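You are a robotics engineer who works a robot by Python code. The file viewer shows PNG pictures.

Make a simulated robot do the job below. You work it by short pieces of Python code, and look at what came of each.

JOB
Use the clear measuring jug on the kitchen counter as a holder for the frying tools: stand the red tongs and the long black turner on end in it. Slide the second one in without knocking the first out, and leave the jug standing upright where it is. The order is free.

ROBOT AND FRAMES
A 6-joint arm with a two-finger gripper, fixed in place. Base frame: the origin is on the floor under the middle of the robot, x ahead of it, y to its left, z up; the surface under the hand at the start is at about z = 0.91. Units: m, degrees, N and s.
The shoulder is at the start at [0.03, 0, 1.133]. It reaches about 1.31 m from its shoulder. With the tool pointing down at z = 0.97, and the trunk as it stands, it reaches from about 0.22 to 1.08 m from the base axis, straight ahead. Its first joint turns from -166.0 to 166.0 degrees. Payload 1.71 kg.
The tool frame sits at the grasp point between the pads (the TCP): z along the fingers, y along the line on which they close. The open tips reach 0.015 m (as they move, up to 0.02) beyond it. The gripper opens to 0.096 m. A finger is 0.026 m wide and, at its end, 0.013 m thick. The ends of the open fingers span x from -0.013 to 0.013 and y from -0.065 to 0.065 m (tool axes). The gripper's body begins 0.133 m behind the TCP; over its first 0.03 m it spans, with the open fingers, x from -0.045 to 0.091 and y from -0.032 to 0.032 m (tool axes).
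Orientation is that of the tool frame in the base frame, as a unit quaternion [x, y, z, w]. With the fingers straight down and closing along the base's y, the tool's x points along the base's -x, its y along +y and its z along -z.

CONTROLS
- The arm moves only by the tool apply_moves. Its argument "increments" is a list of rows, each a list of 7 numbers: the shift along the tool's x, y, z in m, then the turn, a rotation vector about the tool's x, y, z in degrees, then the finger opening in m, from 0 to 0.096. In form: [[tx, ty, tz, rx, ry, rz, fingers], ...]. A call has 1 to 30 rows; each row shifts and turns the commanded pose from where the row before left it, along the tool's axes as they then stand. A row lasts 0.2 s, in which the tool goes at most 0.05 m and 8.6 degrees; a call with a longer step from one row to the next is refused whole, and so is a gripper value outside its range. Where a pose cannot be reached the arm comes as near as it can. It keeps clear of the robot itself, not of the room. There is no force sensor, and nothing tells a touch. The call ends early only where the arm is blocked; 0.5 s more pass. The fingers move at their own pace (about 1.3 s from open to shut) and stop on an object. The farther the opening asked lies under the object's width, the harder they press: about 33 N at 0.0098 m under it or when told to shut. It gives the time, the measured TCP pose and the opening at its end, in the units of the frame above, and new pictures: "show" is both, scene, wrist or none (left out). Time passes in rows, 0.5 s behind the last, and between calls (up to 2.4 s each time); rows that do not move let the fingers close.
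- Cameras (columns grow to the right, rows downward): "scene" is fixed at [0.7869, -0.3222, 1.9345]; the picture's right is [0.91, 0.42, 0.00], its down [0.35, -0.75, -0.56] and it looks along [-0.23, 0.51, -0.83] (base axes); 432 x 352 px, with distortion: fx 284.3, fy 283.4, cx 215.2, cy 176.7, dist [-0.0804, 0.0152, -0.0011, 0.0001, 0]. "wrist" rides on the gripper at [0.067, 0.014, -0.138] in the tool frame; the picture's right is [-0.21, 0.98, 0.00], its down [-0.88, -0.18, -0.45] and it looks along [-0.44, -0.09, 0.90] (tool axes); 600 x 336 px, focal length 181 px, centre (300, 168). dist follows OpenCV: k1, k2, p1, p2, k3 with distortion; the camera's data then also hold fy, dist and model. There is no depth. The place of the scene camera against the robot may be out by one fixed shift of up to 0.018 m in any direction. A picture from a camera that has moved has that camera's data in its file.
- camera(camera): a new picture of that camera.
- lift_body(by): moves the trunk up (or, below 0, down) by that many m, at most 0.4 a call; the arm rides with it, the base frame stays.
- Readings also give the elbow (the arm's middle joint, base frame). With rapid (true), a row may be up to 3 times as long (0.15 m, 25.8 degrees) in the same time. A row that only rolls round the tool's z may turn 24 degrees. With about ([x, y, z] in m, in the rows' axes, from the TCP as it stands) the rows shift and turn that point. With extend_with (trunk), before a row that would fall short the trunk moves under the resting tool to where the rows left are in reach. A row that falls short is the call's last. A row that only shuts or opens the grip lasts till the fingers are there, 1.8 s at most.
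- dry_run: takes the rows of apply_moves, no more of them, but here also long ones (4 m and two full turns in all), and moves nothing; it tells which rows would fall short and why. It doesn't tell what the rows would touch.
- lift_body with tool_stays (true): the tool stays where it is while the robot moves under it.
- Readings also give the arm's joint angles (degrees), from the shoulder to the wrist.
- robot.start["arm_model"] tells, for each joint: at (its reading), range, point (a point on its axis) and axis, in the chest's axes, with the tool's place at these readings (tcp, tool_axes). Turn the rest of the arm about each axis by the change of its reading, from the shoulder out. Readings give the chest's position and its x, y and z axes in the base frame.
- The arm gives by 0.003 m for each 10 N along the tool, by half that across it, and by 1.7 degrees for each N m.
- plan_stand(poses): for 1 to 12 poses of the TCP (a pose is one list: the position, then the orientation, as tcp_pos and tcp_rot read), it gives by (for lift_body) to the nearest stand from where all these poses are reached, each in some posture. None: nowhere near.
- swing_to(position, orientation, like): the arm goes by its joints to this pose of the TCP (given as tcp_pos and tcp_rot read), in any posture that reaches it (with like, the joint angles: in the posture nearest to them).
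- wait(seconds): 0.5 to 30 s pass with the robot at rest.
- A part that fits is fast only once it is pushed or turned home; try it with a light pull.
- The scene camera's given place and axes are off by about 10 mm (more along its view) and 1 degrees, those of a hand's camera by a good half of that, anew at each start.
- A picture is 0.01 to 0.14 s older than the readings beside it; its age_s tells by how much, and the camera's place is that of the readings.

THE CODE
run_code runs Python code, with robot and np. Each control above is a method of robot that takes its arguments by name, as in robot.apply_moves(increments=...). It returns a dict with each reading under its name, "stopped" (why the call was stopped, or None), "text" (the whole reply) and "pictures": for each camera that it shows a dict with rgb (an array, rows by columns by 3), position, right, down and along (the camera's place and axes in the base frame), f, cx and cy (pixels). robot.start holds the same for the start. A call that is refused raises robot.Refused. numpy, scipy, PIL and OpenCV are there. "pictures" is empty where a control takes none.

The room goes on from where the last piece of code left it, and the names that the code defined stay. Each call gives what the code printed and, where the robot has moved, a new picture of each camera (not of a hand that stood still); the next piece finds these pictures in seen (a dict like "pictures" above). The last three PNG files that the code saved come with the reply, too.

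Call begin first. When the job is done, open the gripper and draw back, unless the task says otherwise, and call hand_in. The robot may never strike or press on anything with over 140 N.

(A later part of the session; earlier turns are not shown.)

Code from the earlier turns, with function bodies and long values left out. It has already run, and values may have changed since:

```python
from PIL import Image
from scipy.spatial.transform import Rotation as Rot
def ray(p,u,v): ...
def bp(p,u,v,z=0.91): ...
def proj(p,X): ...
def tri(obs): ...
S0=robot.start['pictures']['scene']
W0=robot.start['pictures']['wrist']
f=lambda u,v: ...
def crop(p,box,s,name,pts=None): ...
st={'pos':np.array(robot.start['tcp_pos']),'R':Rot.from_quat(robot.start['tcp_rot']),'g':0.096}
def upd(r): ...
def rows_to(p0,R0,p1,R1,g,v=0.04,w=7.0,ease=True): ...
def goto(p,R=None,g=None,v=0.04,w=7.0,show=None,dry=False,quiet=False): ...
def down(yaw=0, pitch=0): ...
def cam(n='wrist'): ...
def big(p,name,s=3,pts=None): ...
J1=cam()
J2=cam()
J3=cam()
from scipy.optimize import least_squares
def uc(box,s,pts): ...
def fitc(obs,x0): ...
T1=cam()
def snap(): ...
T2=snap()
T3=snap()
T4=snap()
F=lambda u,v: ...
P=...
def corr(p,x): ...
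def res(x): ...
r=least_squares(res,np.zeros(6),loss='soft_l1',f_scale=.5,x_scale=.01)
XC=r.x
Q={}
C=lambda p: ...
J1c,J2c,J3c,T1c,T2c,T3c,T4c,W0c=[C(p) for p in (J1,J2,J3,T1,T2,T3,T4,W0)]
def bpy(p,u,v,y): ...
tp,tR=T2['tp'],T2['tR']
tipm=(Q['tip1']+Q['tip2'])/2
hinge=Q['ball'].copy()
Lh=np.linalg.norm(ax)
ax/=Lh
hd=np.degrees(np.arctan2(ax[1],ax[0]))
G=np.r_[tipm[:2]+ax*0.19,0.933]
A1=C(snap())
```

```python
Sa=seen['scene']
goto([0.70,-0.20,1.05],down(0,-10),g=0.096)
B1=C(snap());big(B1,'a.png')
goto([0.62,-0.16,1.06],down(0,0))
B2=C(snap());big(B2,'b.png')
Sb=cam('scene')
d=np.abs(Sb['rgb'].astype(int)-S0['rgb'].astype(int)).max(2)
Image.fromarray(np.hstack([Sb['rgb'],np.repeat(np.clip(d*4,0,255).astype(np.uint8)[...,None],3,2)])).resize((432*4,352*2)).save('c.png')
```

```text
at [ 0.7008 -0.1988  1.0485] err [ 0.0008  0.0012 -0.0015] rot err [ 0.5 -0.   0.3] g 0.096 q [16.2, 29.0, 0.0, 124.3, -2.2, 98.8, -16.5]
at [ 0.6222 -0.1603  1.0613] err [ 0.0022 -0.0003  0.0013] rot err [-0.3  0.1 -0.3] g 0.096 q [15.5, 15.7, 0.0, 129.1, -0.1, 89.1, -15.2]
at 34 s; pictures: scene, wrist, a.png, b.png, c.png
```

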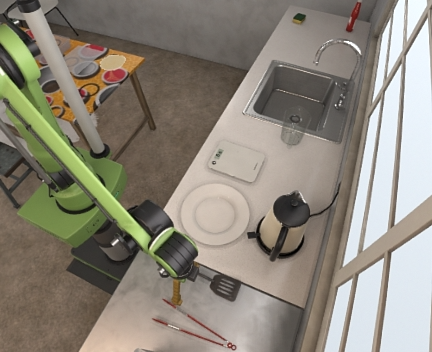

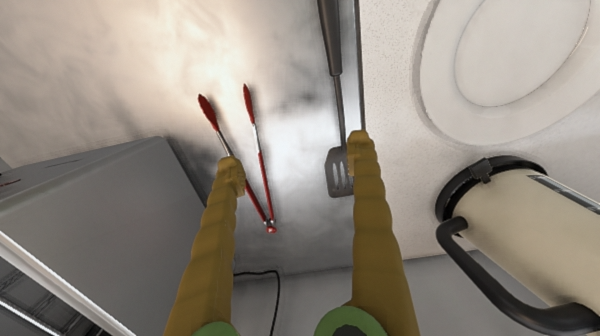

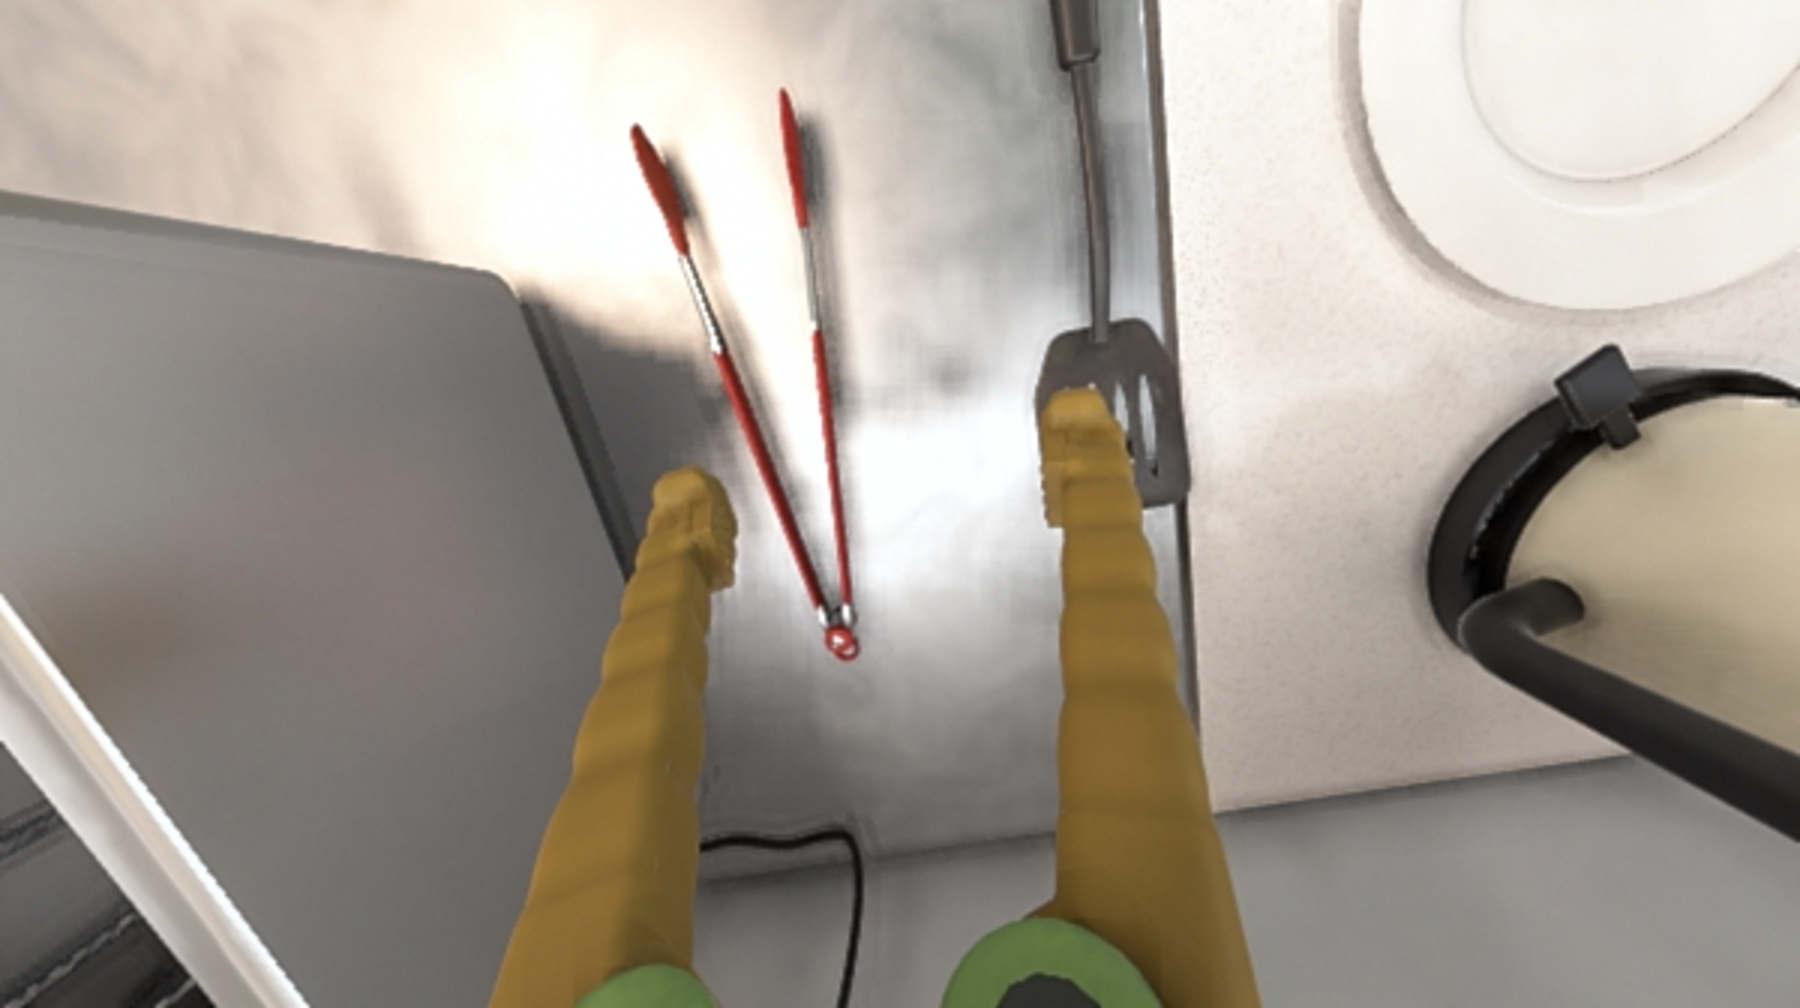

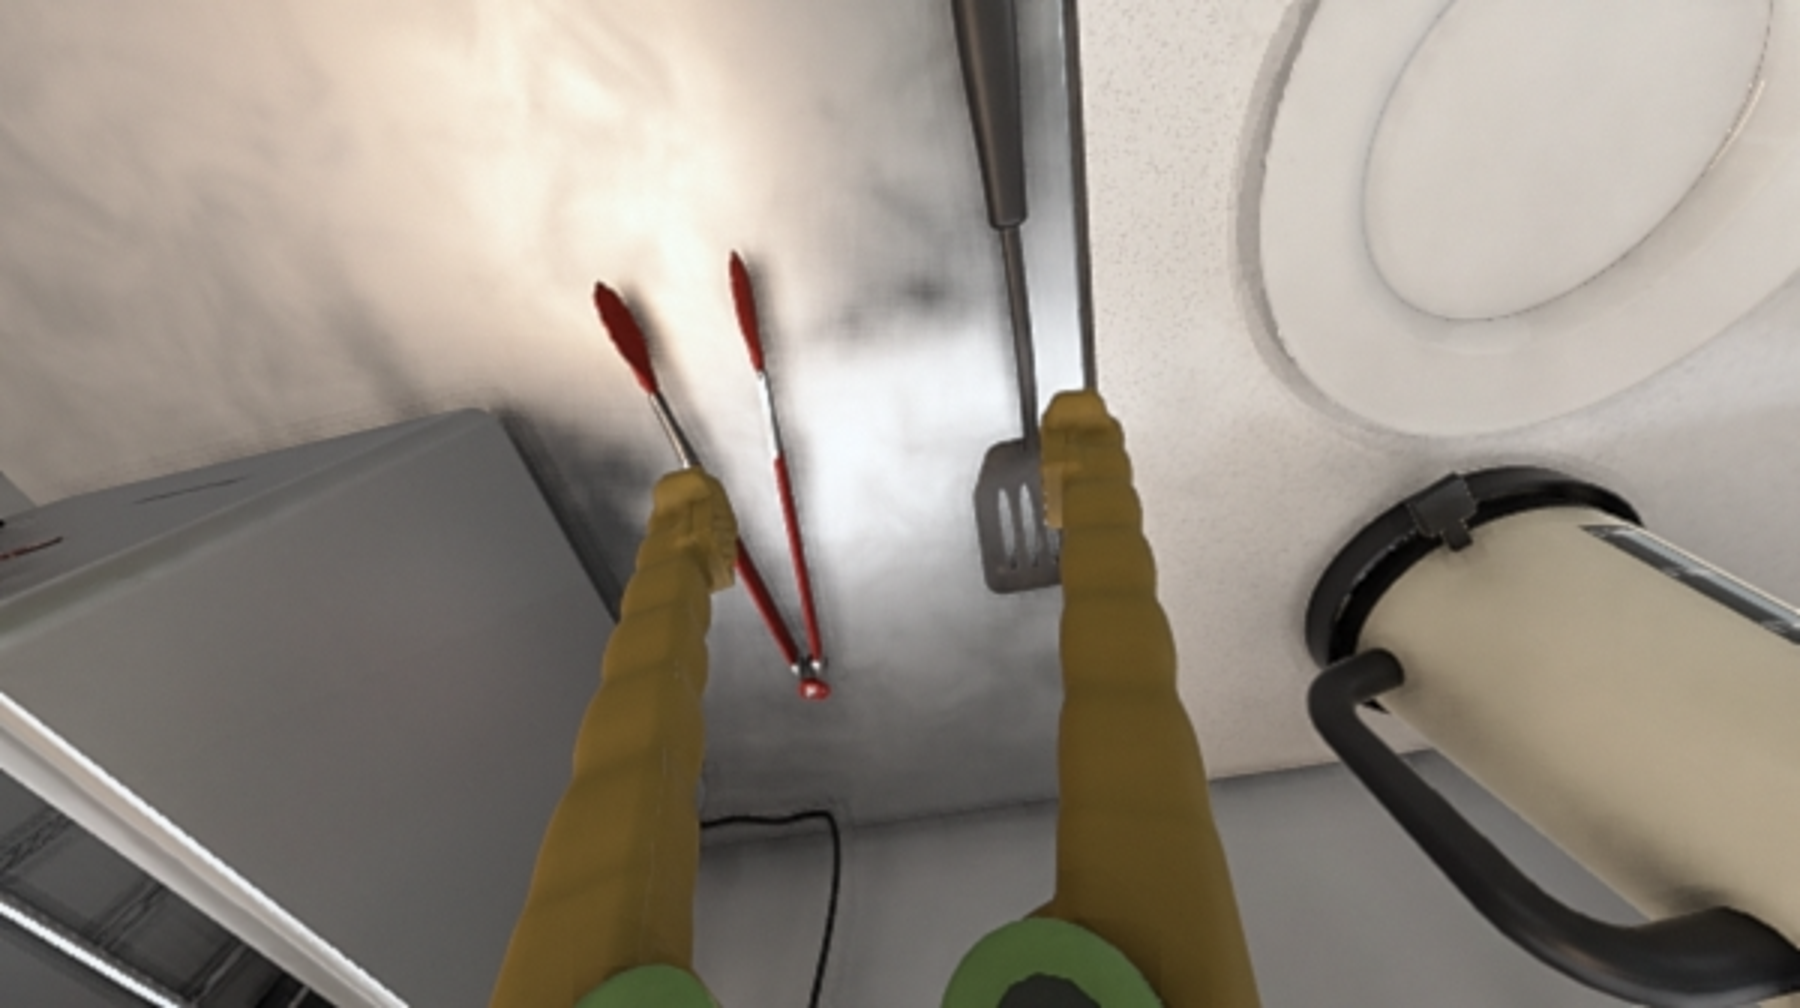

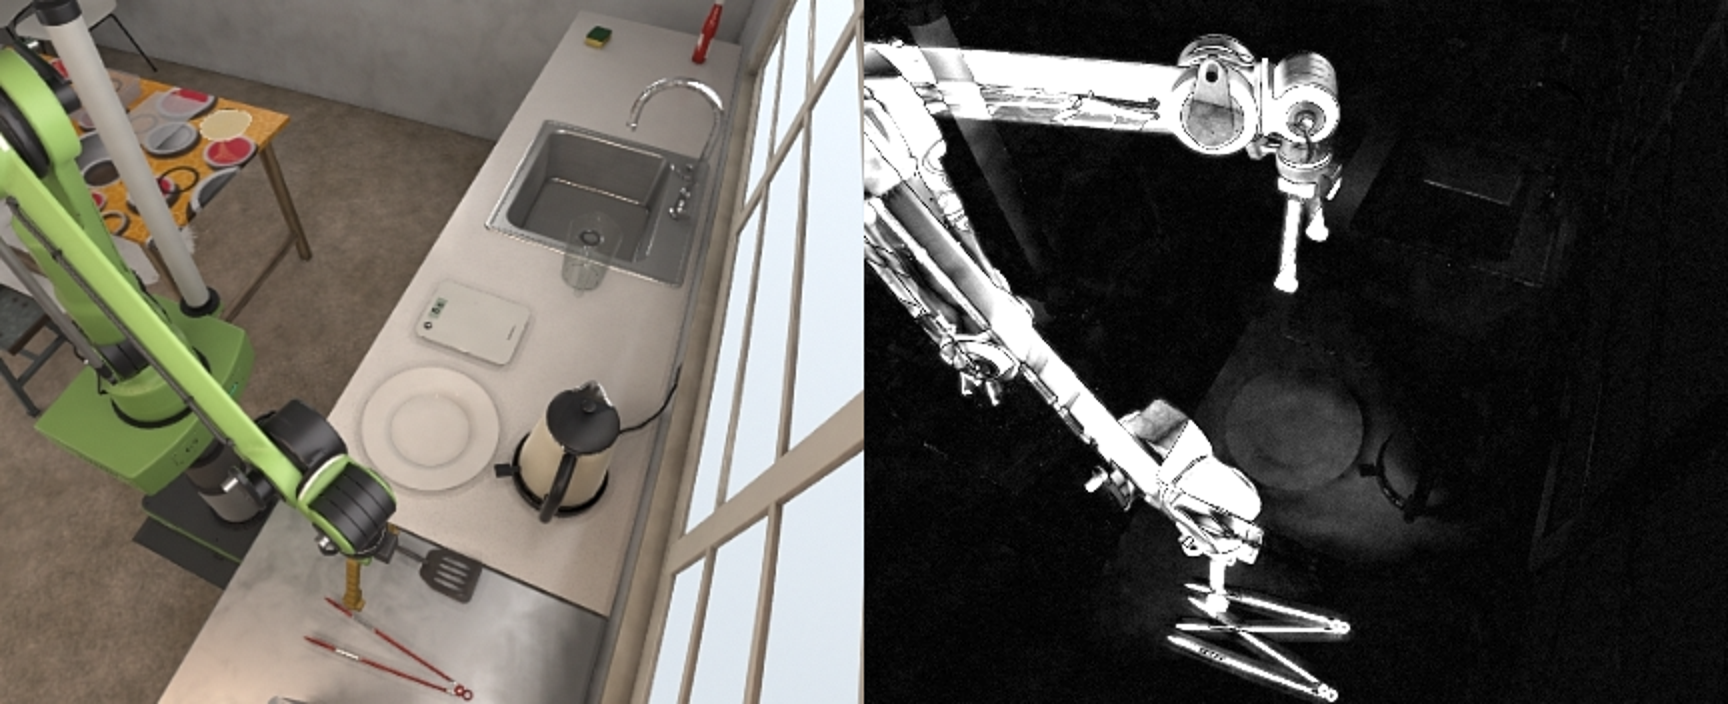

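```python
N={}
for k,z,o in [('tip1',.923,[(B1,783,89),(B2,734,251)]),('tip2',.923,[(B1,634,125),(B2,598,283)]),('ball',.936,[(B1,839,641),(B2,812,690)]),('g1',.924,[(B1,817,333),(B2,780,459)])]:
    N[k]=np.mean([bp(p,*F(u,v),z) for p,u,v in o],0);print(k,[bp(p,*F(u,v),z) for p,u,v in o],tri([(p,*F(u,v)) for p,u,v in o]))
print('fryer top corners',tri([(T3c,*F(897,852)),(T4c,*F(930,754)),(W0c,*F(130,562))]),tri([(T3c,*F(1355,798)),(T4c,*F(1295,698)),(W0c,*F(382,815))]))
tipm=(N['tip1']+N['tip2'])/2;ax=(N['ball']-tipm)[:2];Lh=np.linalg.norm(ax);ax/=Lh;hd=np.degrees(np.arctan2(ax[1],ax[0]))
G=np.r_[tipm[:2]+ax*0.19,0.933];print(Lh,hd,G)
```

```text
tip1 [array([ 0.5493, -0.2185,  0.923 ]), array([ 0.5498, -0.2175,  0.923 ])] (array([ 0.5496, -0.218 ,  0.9231]), [[0.4, 0.1], [-0.4, -0.1]])
tip2 [array([ 0.5486, -0.2869,  0.923 ]), array([ 0.5494, -0.2851,  0.923 ])] (array([ 0.5491, -0.2859,  0.9233]), [[0.7, 0.2], [-0.7, -0.1]])
ball [array([ 0.8093, -0.2542,  0.936 ]), array([ 0.8078, -0.2532,  0.936 ])] (array([ 0.8118, -0.2552,  0.9317]), [[0.1, 0.0], [-0.1, -0.0]])
g1 [array([ 0.6503, -0.2286,  0.924 ]), array([ 0.6526, -0.2279,  0.924 ])] (array([ 0.6508, -0.2272,  0.9287]), [[0.5, 0.1], [-0.5, -0.0]])
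fryer top corners (array([ 0.5955, -0.3752,  1.1046]), [[0.4, -0.1], [-0.3, 0.1], [-0.1, 0.1]]) (array([ 0.9037, -0.3722,  1.1057]), [[0.3, 0.2], [0.0, -0.1], [-0.1, -0.1]])
0.25930720205100133 -0.3679218628419898 [ 0.7393 -0.2532  0.933 ]
at 34 s; pictures: none, as the robot has not moved
```

```python
goto([G[0],G[1],1.05],down(hd,-15),g=0.064)
goto([G[0],G[1],0.975],down(hd,-15),v=0.02)
A2=C(snap());crop(A2,(150,0,450,280),4,'a.png',pts=[N['tip1'],N['tip2'],N['ball'],N['g1'],np.r_[G[:2],.924]])
```

```text
at [ 0.7374 -0.2526  1.0521] err [-0.0019  0.0006  0.0021] rot err [ 0.3 -0.1 -0. ] g 0.064 q [18.7, 36.1, 0.0, 119.9, -4.2, 103.4, -18.8]
at [ 0.7404 -0.2542  0.9723] err [ 0.0011 -0.001  -0.0027] rot err [-0.3 -0.3 -0.1] g 0.064 q [18.6, 41.2, 0.0, 127.3, -4.7, 103.0, -18.7]
at 37 s; pictures: scene, wrist, a.png
```

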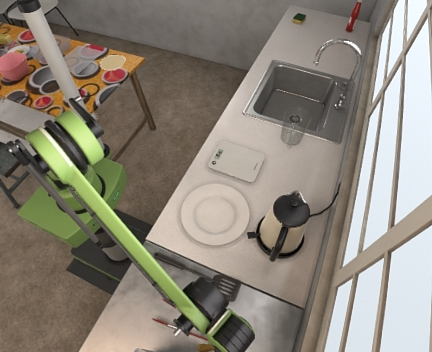

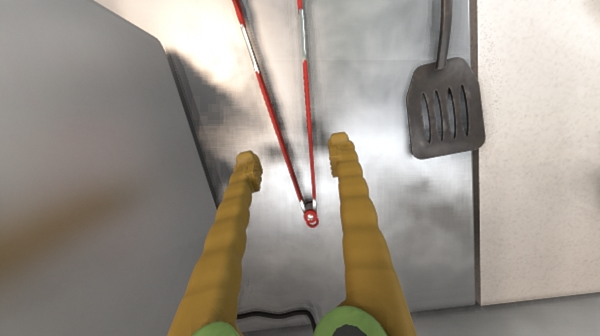

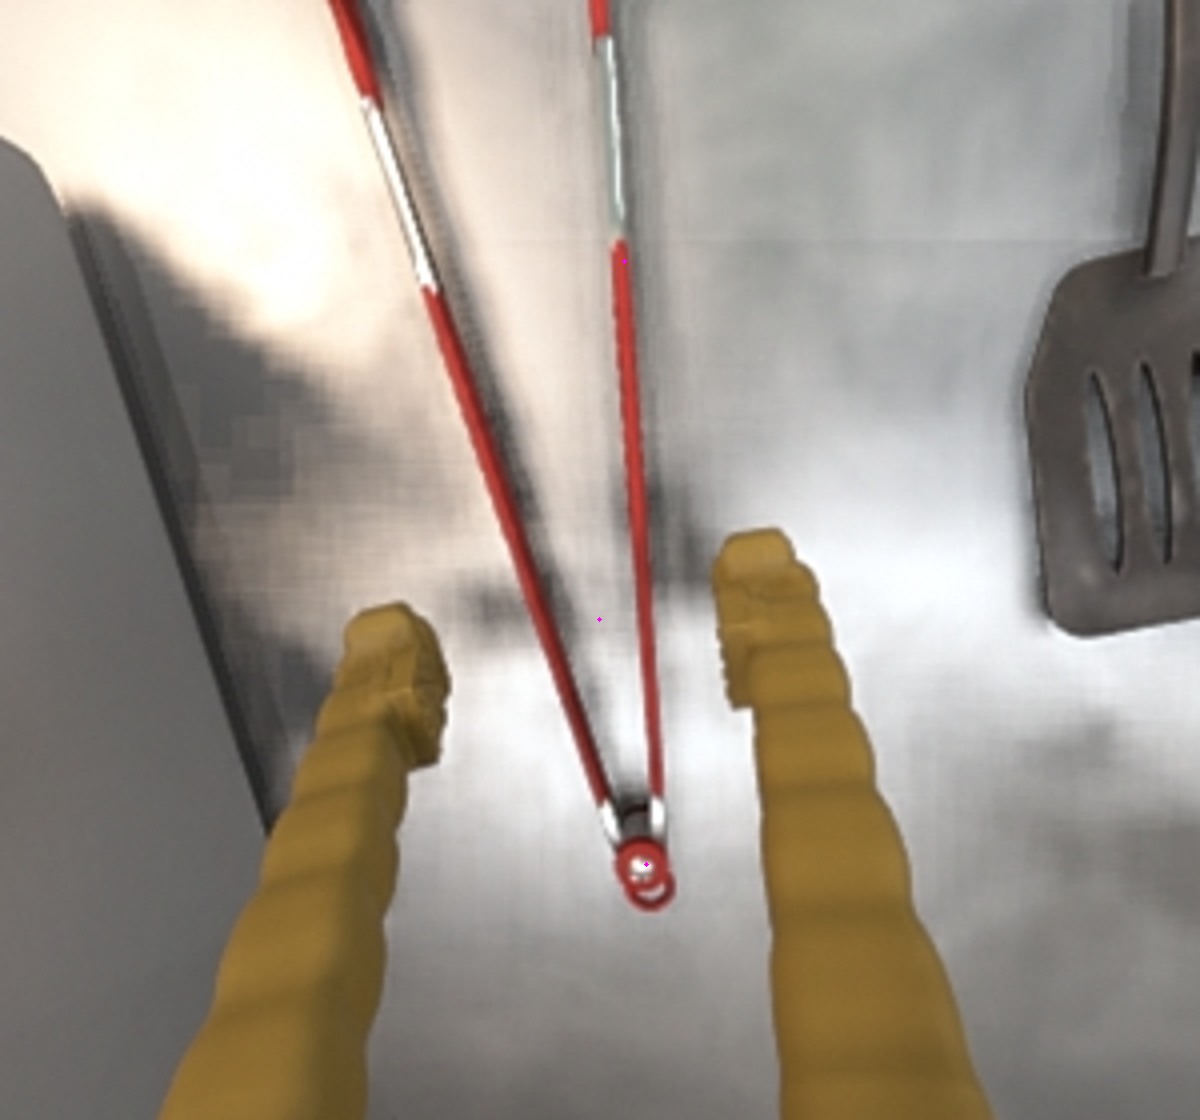

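```python
def goto(p,R=None,g=None,v=0.04,w=7.0,show=None,dry=False,quiet=False):
    p=np.array(p,float)
    R=st['R'] if R is None else R
    g=st['g'] if g is None else g
    rows=rows_to(st['pos'],st['R'],p,R,g,v,w)
    if dry:
        print(robot.dry_run(increments=rows[:30])['text']);return
    st['g']=g
    for i in range(0,len(rows),30):
        r=robot.apply_moves(increments=rows[i:i+30]);upd(r)
        if r['stopped']: print('STOPPED',r['stopped'],r['text']);raise RuntimeError('stopped')
    e=st['pos']-p;er=(st['R']*R.inv()).as_rotvec()
    if not quiet: print('at',st['pos'],'err',np.round(e,4),'rot err',np.round(np.degrees(er),1),'g',r['gripper_width'],'q',r['joint angles'])
    if np.linalg.norm(e)<0.005 and np.degrees(np.linalg.norm(er))<1.5:
        st['pos']=p+0.4*e;st['R']=Rot.from_rotvec(0.4*er)*R
    else: raise RuntimeError('pose off: %s %s'%(e,r['text']))
    return r
def grip(gs,hold=2):
    gs=list(np.atleast_1d(gs));rows=[[0,0,0,0,0,0,float(g)] for g in gs+[gs[-1]]*hold]
    r=robot.apply_moves(increments=rows);st['g']=float(gs[-1]);print('grip',gs[-1],'->',r['gripper_width'],r['tcp_pos'],r['stopped']);return r
goto([G[0],G[1]-0.0005,0.948],down(hd,-15),v=0.01)
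goto([G[0],G[1]-0.0005,0.933],down(hd,-15),v=0.005)
grip([0.05,0.04,0.035,0.03])
grip([0.026,0.022])
A3=C(snap());crop(A3,(150,0,450,280),4,'a.png')
```

```text
at [ 0.739  -0.2537  0.9492] err [-0.0003  0.      0.0012] rot err [-0.1  0.4 -0.1] g 0.064 q [18.6, 43.3, 0.0, 129.3, -4.7, 103.8, -18.7]
at [ 0.739  -0.2531  0.9327] err [-0.0003  0.0006 -0.0003] rot err [-0.1  0.4 -0.1] g 0.064 q [18.5, 44.5, 0.0, 130.7, -4.7, 103.8, -18.7]
grip 0.03 -> 0.0312 [0.7389, -0.2532, 0.9332] None
grip 0.022 -> 0.024 [0.7387, -0.2529, 0.933] None
at 43 s; pictures: scene, wrist, a.png
```

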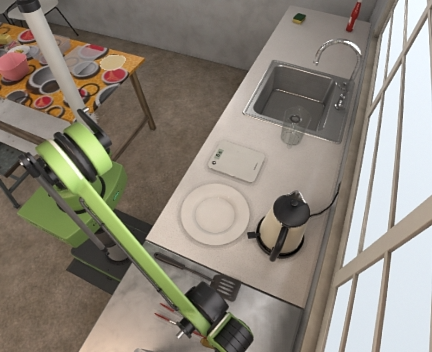

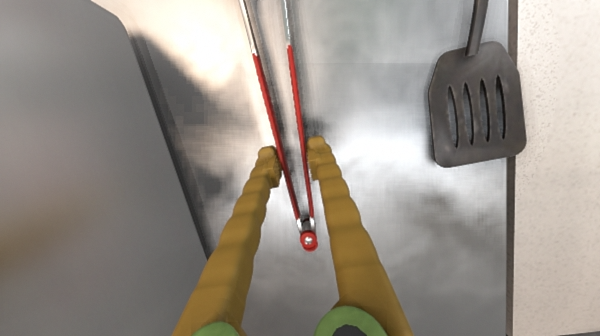

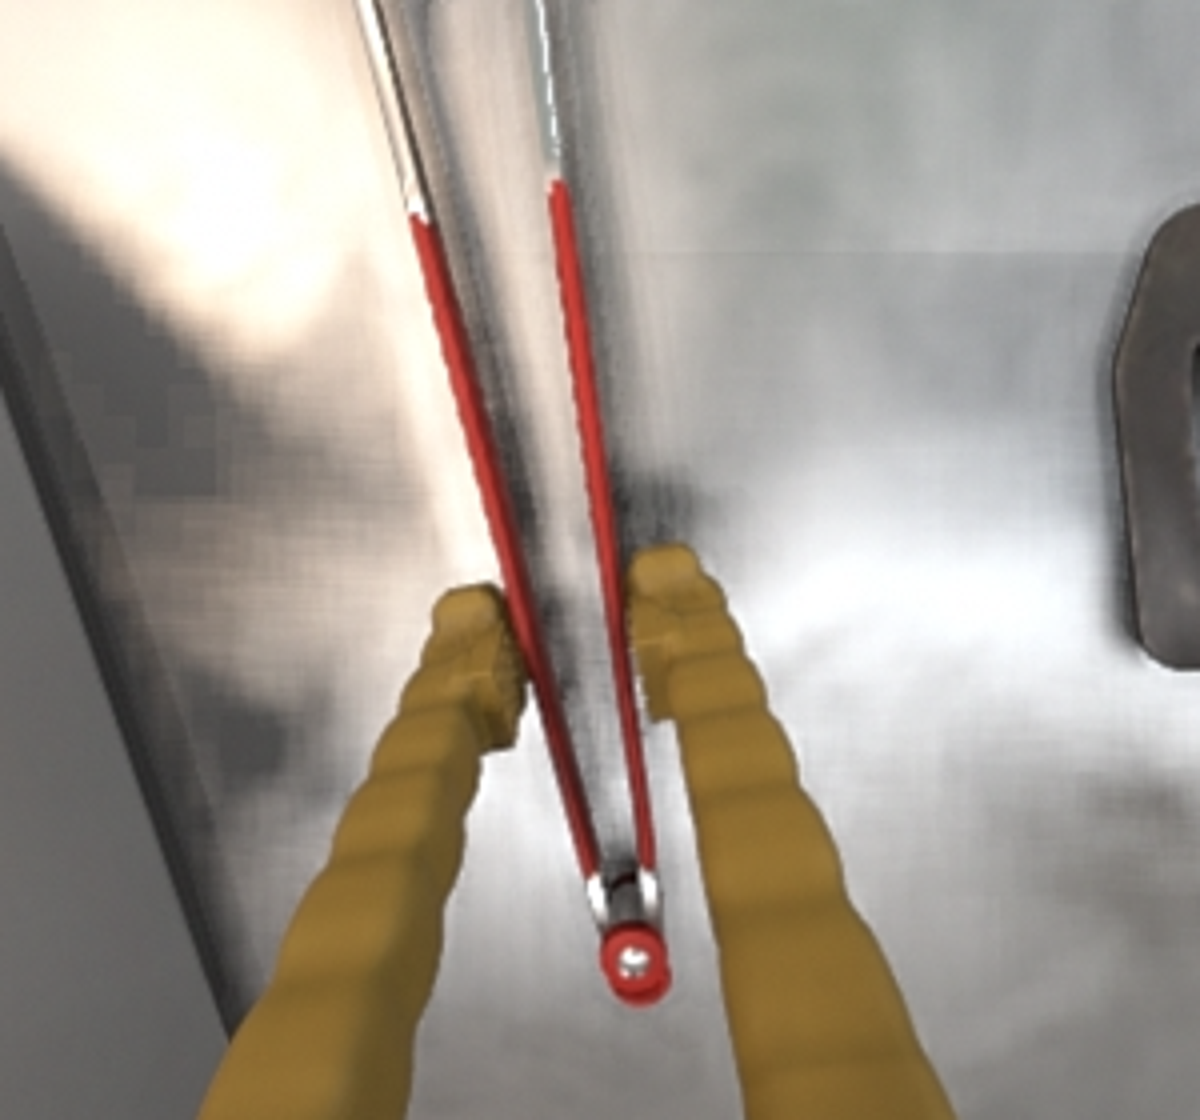

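```python
grip([0.018,0.014]);grip([0.01,0.005,0.0],3)
A4=C(snap());crop(A4,(200,0,400,280),4,'a.png')
goto([G[0],G[1],0.99],down(hd,-15),v=0.012)
A5=C(snap());crop(A5,(200,0,400,280),4,'b.png')
```

```text
grip 0.014 -> 0.0165 [0.738, -0.2522, 0.9334] None
grip 0.0 -> 0.0135 [0.7381, -0.2547, 0.9326] None
at [ 0.7385 -0.2543  0.9903] err [-0.0008 -0.0011  0.0003] rot err [ 0.1 -0.2 -0.1] g 0.0135 q [18.6, 40.0, 0.0, 125.7, -4.6, 103.2, -18.7]
at 49 s; pictures: scene, wrist, a.png, b.png
```

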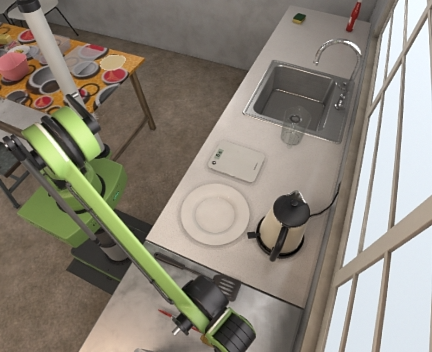

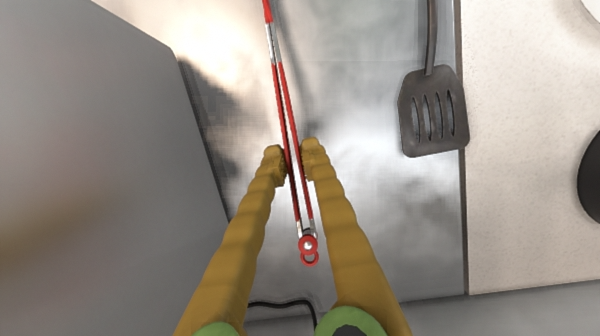

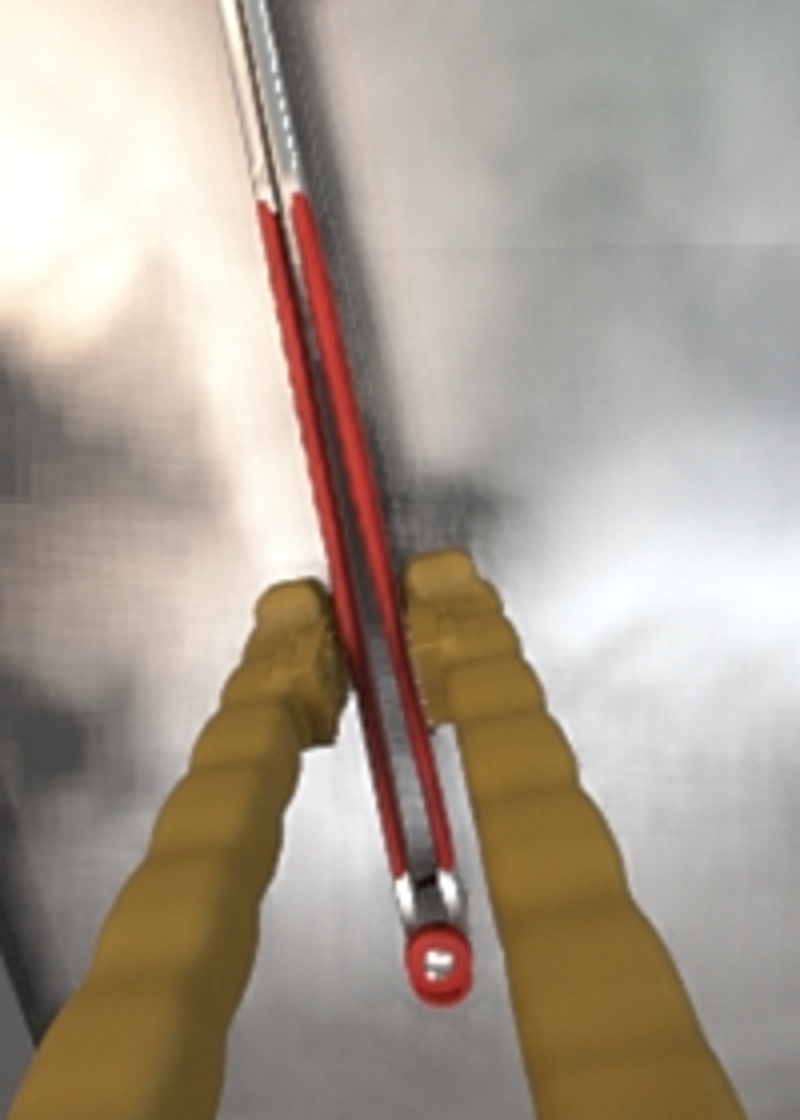

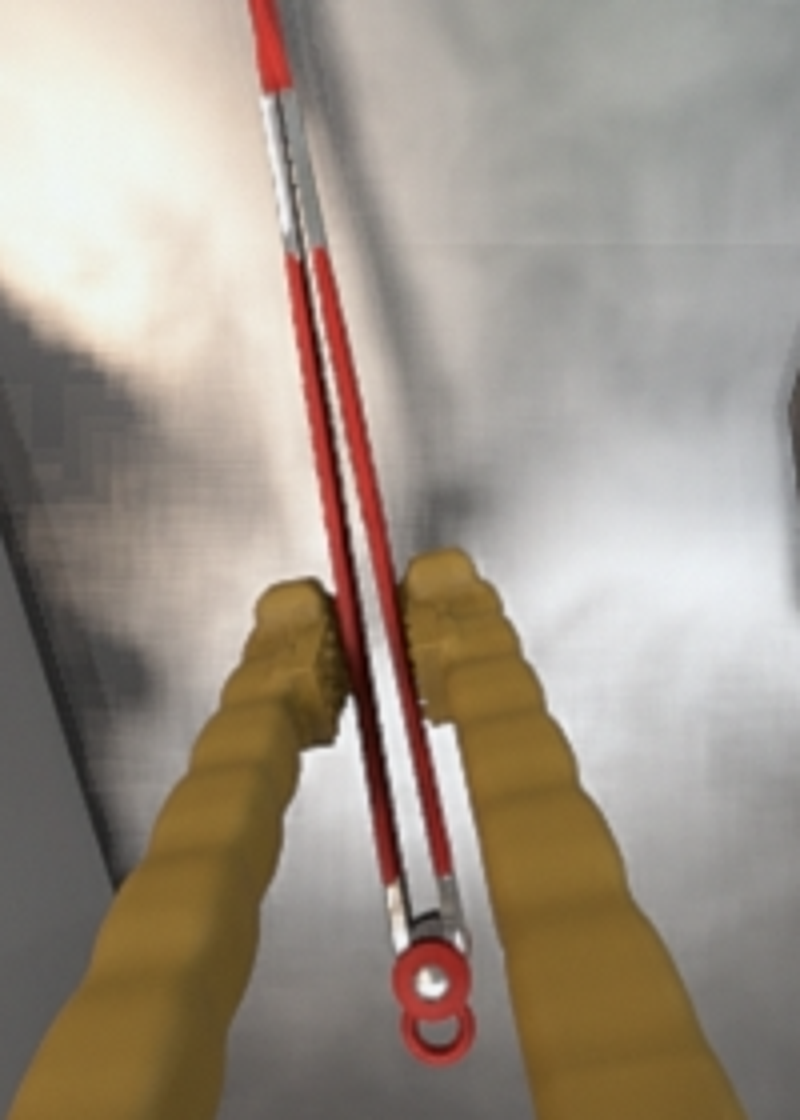

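```python
U=lambda u,v:uc((200,0),4,[(u,v)])[0]
m_ball=bp(A4,*U(439,963),.938);m_ge=bp(A4,*U(282,197),.932);m_gs=bp(A4,*U(423,873),.933)
print(m_ball,m_ge,m_gs)
print('A2 ring',bp(A2,*uc((150,0),4,[(652,910)])[0],.9246),'ball',bp(A2,*uc((150,0),4,[(641,865)])[0],.938),'tipstart',bp(A2,*uc((150,0),4,[(600,38)])[0],.930),'ge',bp(A2,*uc((150,0),4,[(620,240)])[0],.932))
# tongs model: s along the axis from tips to hinge, h up (as it lay), origin hinge pin centre
zc=.9246;xh=m_ball[0]
TM={'ball':(0,.938-zc),'ge':(m_ge[0]-xh,.932-zc),'gs':(m_gs[0]-xh,.933-zc),'ring':(0.0225,0),'ts':(-0.2055,.0054),'tip':(-0.259,0)}
def tpose(x,s,h):  # x: hinge x,z in tool frame, angle, hinge y, yaw
    a=x[2];e=np.array([-np.cos(a),x[4],-np.sin(a)]);n=np.array([np.sin(a),0,-np.cos(a)])
    return np.array([x[0],x[3],x[1]])+s*e+h*n
def fit_t(p,obs,x0=[-.07,0,0,0,0]):
    def res(x): return np.concatenate([proj(p,p['tp']+p['tR'].apply(tpose(x,*TM[k])))[0]-uv for k,uv in obs.items()])
    r=least_squares(res,x0,x_scale=[.01,.01,.1,.01,.1]);x=r.x
    print('hinge tool',x[[0,3,1]],'ang',np.degrees(x[2]),'res',np.round(r.fun,1),'tip tool',tpose(x,*TM['tip']),'tip base',p['tp']+p['tR'].apply(tpose(x,*TM['tip'])),'z at pad',x[1]-x[0]*np.tan(x[2]))
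    return x
fit_t(A4,{'ball':U(439,963),'ge':U(282,197),'gs':U(423,873),'ring':U(442,1006)})
x5=fit_t(A5,{'ball':U(432,978),'ge':U(305,250),'gs':U(416,879),'ring':U(440,1066),'ts':U(277,91)})
```

```text
[ 0.8102 -0.2562  0.938 ] [ 0.649  -0.2545  0.932 ] [ 0.7905 -0.256   0.933 ]
A2 ring [ 0.8295 -0.2557  0.9246] ball [ 0.8077 -0.2549  0.938 ] tipstart [ 0.6058 -0.2246  0.93  ] ge [ 0.6492 -0.2287  0.932 ]
hinge tool [-0.0727 -0.0037 -0.0077] ang 12.603155614937531 res [-1.1 -0.2  0.3 -0.1 -0.9  0.5  1.9 -0.3] tip tool [0.18   0.0005 0.0488] tip base [ 0.5527 -0.2516  0.9329] z at pad 0.008540112010066006
hinge tool [-0.0633 -0.0023 -0.0263] ang 31.770369059797556 res [-1.4  0.5  0.1  1.  -1.1 -0.8  2.2  0.   0.3 -0.7] tip tool [ 0.1569 -0.0009  0.1101] tip base [ 0.5589 -0.2533  0.9241] z at pad 0.012920924743869015
at 49 s; pictures: none, as the robot has not moved
```

```python
def arc_rows(piv,R1,shift=(0,0,0),w=3.0,g=None):
    g=st['g'] if g is None else g
    p0,R0=st['pos'],st['R'];dv=(R1*R0.inv()).as_rotvec();piv=np.array(piv,float);shift=np.array(shift,float)
    n=max(3,int(np.ceil(np.degrees(np.linalg.norm(dv))/w)));wt=np.array([.35,.7]+[1]*(n-2)+[.7,.35]);s=np.r_[0,np.cumsum(wt)/wt.sum()]
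    ps=[piv+shift*a+Rot.from_rotvec(dv*a).apply(p0-piv) for a in s];Rs=[Rot.from_rotvec(dv*a)*R0 for a in s]
    rows=[[float(x) for x in list(Rs[i].inv().apply(ps[i+1]-ps[i]))+list(np.degrees((Rs[i].inv()*Rs[i+1]).as_rotvec()))+[g]] for i in range(len(s)-1)]
    return rows,ps[-1]
def arc(piv,R1,shift=(0,0,0),w=3.0):
    rows,p=arc_rows(piv,R1,shift,w)
    for i in range(0,len(rows),30):
        r=robot.apply_moves(increments=rows[i:i+30]);upd(r)
        if r['stopped']: print(r['text']);raise RuntimeError('stopped')
    e=st['pos']-p;er=(st['R']*R1.inv()).as_rotvec()
    print('at',st['pos'],'err',np.round(e,4),'rot err',np.round(np.degrees(er),1),'g',r['gripper_width'],'q',r['joint angles'])
    if np.linalg.norm(e)<0.005 and np.degrees(np.linalg.norm(er))<1.5: st['pos']=p+0.4*e;st['R']=Rot.from_rotvec(0.4*er)*R1
    else: raise RuntimeError('pose off')
piv=[0.559,-0.253,0.917]
print(robot.dry_run(increments=arc_rows(piv,down(hd,55),(0.03,0,0),3)[0])['text'])
arc(piv,down(hd,25),(0.01,0,0))
A6=C(snap());crop(A6,(200,0,400,280),4,'a.png')
```

```text
every row is in reach
at [ 0.6595 -0.2556  1.0881] err [-0.0006 -0.0027 -0.0005] rot err [0.1 0.  0.3] g 0.0135 q [26.9, 12.6, 0.0, 129.7, 12.4, 67.2, -29.2]
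at 52 s; pictures: scene, wrist, a.png
```

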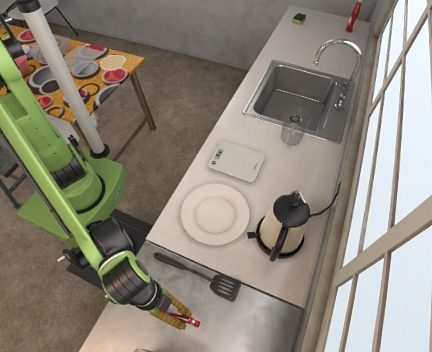

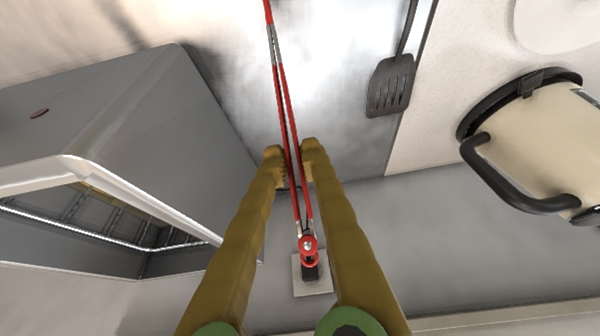

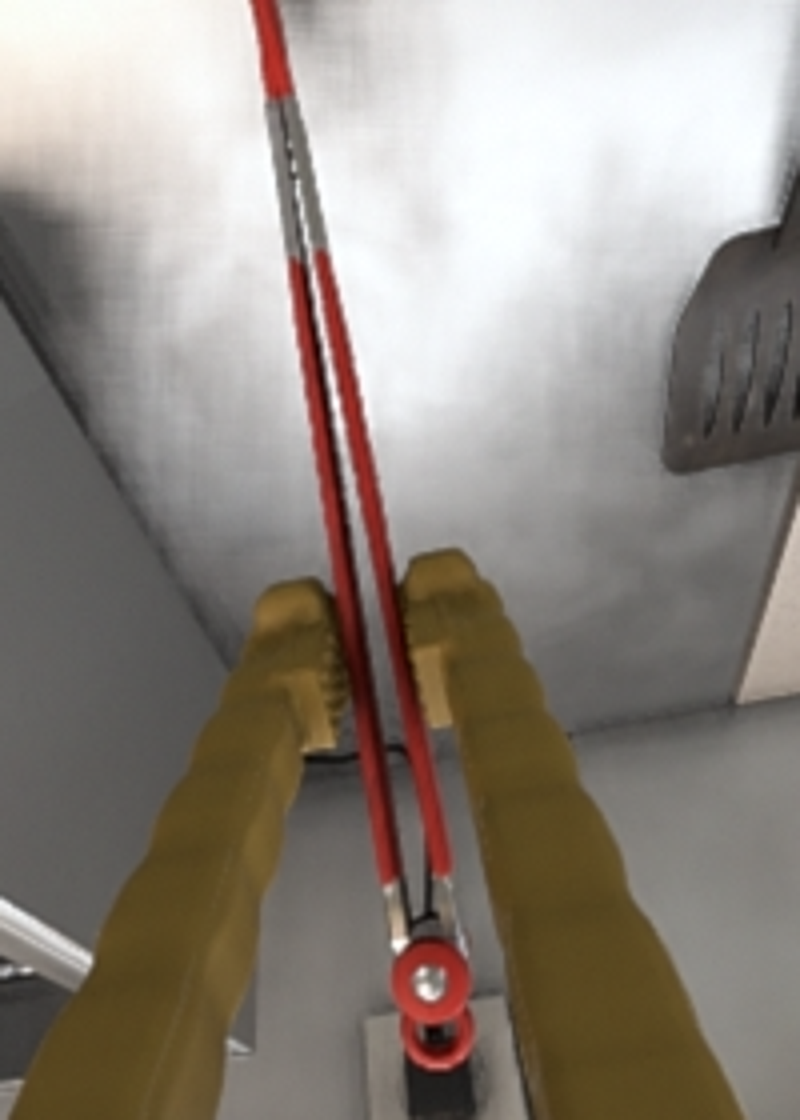

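```python
arc([0.569,-0.253,0.917],down(0,55),(0.04,0,0.03))
goto([0.62,-0.22,1.30],down(0,55),v=0.025)
A7=C(snap());crop(A7,(200,0,400,280),4,'a.png')
goto([0.60,0.0,1.31],down(0,55),v=0.03)
S2=cam('scene');big(S2,'b.png')
```

```text
at [ 0.6014 -0.2542  1.1432] err [-0.0005 -0.0008  0.0024] rot err [-0.1  0.4 -0.1] g 0.0135 q [36.2, 1.8, 0.0, 137.2, 40.6, 48.2, -52.2]
at [ 0.6083 -0.243   1.1893] err [-0.0117 -0.023  -0.1107] rot err [ 0.1 -0.  -0.1] g 0.0135 q [34.7, -3.7, 0.0, 128.9, 40.0, 47.1, -50.8]
Traceback (most recent call last):
  File "code17", line 3, in <module>
    goto([0.62,-0.22,1.30],down(0,55),v=0.025)
    ~~~~^^^^^^^^^^^^^^^^^^^^^^^^^^^^^^^^^^^^^^
  File "code13", line 17, in goto
    else: raise RuntimeError('pose off: %s %s'%(e,r['text']))
          ^^^^^^^^^^^^^^^^^^^^^^^^^^^^^^^^^^^^^^^^^^^^^^^^^^^
RuntimeError: pose off: [-0.0117 -0.023  -0.1107] time_s: 56.6
tcp_pos: [0.6083, -0.243, 1.1893]
tcp_rot: [0.001, 0.887, 0.0, 0.462]
gripper_width: 0.0135
joint angles: [34.7, -3.7, 0.0, 128.9, 40.0, 47.1, -50.8]
elbow: [0.0038, 0.0203, 1.6327]
out of reach, approached as far as the arm can: row 4 (row 4: the arm would meet the robot's body; short by 0.02 m and 0.0 degrees)
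joints allow a turn about the tool's z of: [220.0, -120.0]
trunk travel left (down, up): [-0.3, 0.09]
chest position: [0.0171, 0.0002, 1.1327]
chest axes: [[0.9999, 0.0, -0.0156], [0.0, 1.0, 0.0], [0.0156, 0.0, 0.9999]]
at 57 s; pictures: scene, wrist
```

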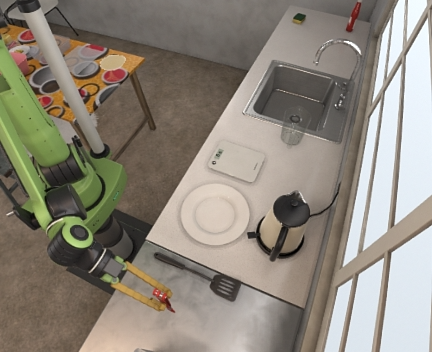

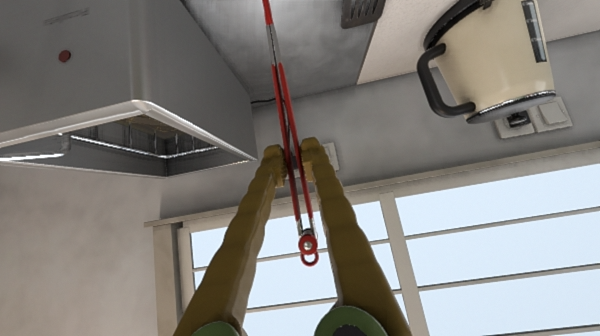

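```python
def path_dry(wps):
    rows=[];p,R=st['pos'],st['R']
    for q,R1 in wps:
        rows+=rows_to(p,R,q,R1,st['g'],v=0.09,w=12,ease=False);p,R=np.array(q),R1
    print(len(rows),robot.dry_run(increments=rows)['text'])
Rv=down(0,55)
path_dry([([0.72,-0.22,1.22],Rv),([0.76,-0.2,1.42],Rv),([0.76,0.2,1.42],Rv),([0.745,0.55,1.42],Rv),([0.745,0.672,1.30],Rv),([0.745,0.672,1.12],Rv),([0.80,0.672,1.10],down(0,38))])
```

```text
20 would fall short: row 6, 7, 8, 9, 10, 11, 12, 13, 14, 15, 16, 17, 18, 19, 20 (row 6: the arm would meet the robot's body; short by 0.079 m and 0.0 degrees; another posture of the arm reaches the last pose; with extend_with the robot looks for a place from which the rows are in reach)
at 57 s; pictures: scene, wrist
```

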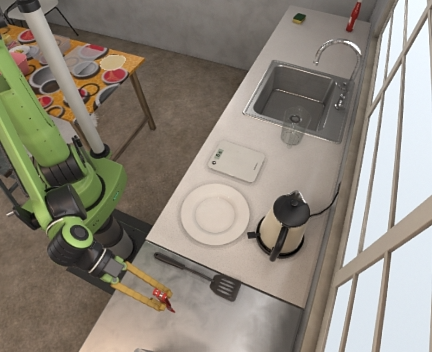

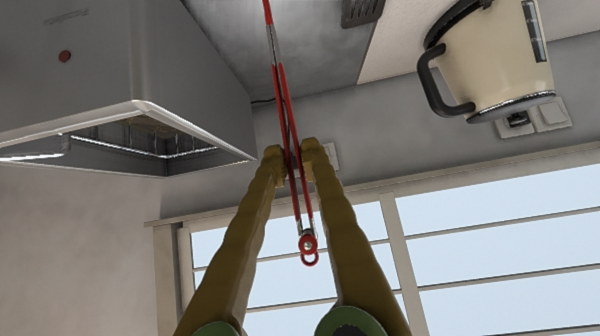

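```python
tail=[([0.70,0.55,1.30],Rv),([0.745,0.672,1.30],Rv),([0.745,0.672,1.12],Rv),([0.80,0.672,1.10],down(0,38))]
path_dry([([0.68,-0.2,1.21],Rv),([0.68,0.0,1.21],Rv),([0.66,0.2,1.22],Rv),([0.66,0.4,1.26],Rv)]+tail)
path_dry([([0.78,-0.2,1.22],Rv),([0.84,-0.15,1.42],Rv),([0.82,0.2,1.42],Rv),([0.745,0.45,1.42],Rv)]+tail)
print(robot.start['arm_model'])
```

```text
18 would fall short: row 2, 3, 4, 5, 6, 7, 8, 9, 10, 11, 12, 13, 14, 15, 16, 17, 18 (row 2: the arm would meet the robot's body; short by 0.034 m and 0.0 degrees; another posture of the arm reaches the last pose; with extend_with the robot looks for a place from which the rows are in reach)
20 every row is in reach
{'at': [-24.48, -0.58, 0.0, 96.15, -0.31, 89.22, 24.47], 'range': [[-164.0, 164.0], [-52.0, 84.0], [0.0, 0.0], [28.0, 167.0], [-164.0, 164.0], [-115.0, 115.0], [-172.0, 172.0]], 'point': [[0.0151, 0.0, -0.1774], [0.0123, -0.0001, 0.0006], [0.0086, -0.0007, 0.1503], [-0.0001, -0.0022, 0.4997], [0.4176, 0.1877, 0.4568], [0.5086, 0.2291, 0.4583], [0.5105, 0.2291, 0.3933]], 'axis': [[0.0156, 0.0, -0.9999], [0.0, 0.0, 0.0], [0.0, 0.0, 0.0], [0.0, 0.0, 0.0], [0.91, 0.4144, 0.0142], [-0.4142, 0.9101, -0.0118], [0.0302, 0.0007, -0.9996]], 'slides': [False, False, False, False, False, False, False], 'tcp': [0.5162, 0.2293, 0.2064], 'tool_axes': [[-0.9996, -0.0002, -0.0302], [-0.0002, 1.0, 0.0007], [0.0302, 0.0007, -0.9996]]}
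at 57 s; pictures: scene, wrist
```

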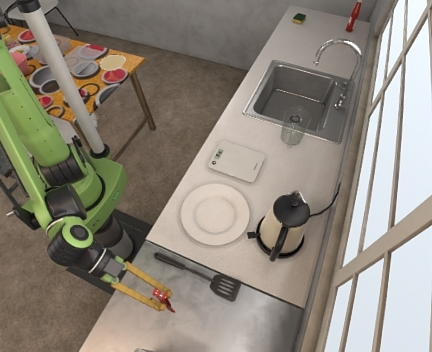

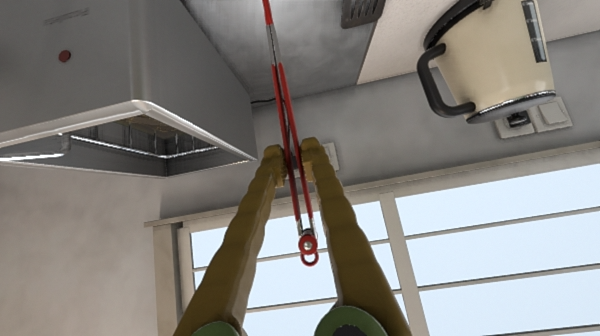

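```python
goto([0.78,-0.2,1.22],Rv,v=0.03)
goto([0.84,-0.15,1.42],Rv,v=0.03)
S2=cam('scene');S2p=(st['pos'].copy(),st['R'])
goto([0.82,0.2,1.42],Rv,v=0.03)
S3=cam('scene');S3p=(st['pos'].copy(),st['R'])
goto([0.745,0.45,1.42],Rv,v=0.03)
goto([0.72,0.52,1.30],Rv,v=0.03)
S4=cam('scene');S4p=(st['pos'].copy(),st['R'])
A7=C(snap());crop(A7,(200,0,400,280),4,'a.png')
big(S3,'b.png');big(S4,'c.png')
```

```text
at [ 0.7799 -0.1985  1.2217] err [-0.0001  0.0015  0.0017] rot err [ 0.2  0.1 -0. ] g 0.0135 q [20.9, 8.4, 0.0, 123.2, 27.7, 39.3, -34.0]
at [ 0.8377 -0.1508  1.4216] err [-0.0023 -0.0008  0.0016] rot err [-0.2 -0.1  0.3] g 0.0135 q [14.7, 4.5, 0.0, 97.1, 20.9, 36.8, -25.7]
at [0.8193 0.2022 1.4195] err [-0.0007  0.0022 -0.0005] rot err [0.1 0.1 0.1] g 0.0135 q [-19.7, 4.2, 0.0, 97.1, -26.1, 38.8, 32.3]
at [0.7446 0.4504 1.4195] err [-0.0004  0.0004 -0.0005] rot err [0.  0.1 0. ] g 0.0135 q [-42.9, 11.9, 0.0, 96.0, -44.9, 52.6, 58.8]
at [0.7213 0.519  1.3005] err [ 0.0013 -0.001   0.0005] rot err [ 0.2  0.1 -0. ] g 0.0135 q [-48.4, 18.6, 0.0, 109.4, -47.6, 56.5, 63.4]
at 69 s; pictures: scene, wrist, a.png, b.png, c.png
```

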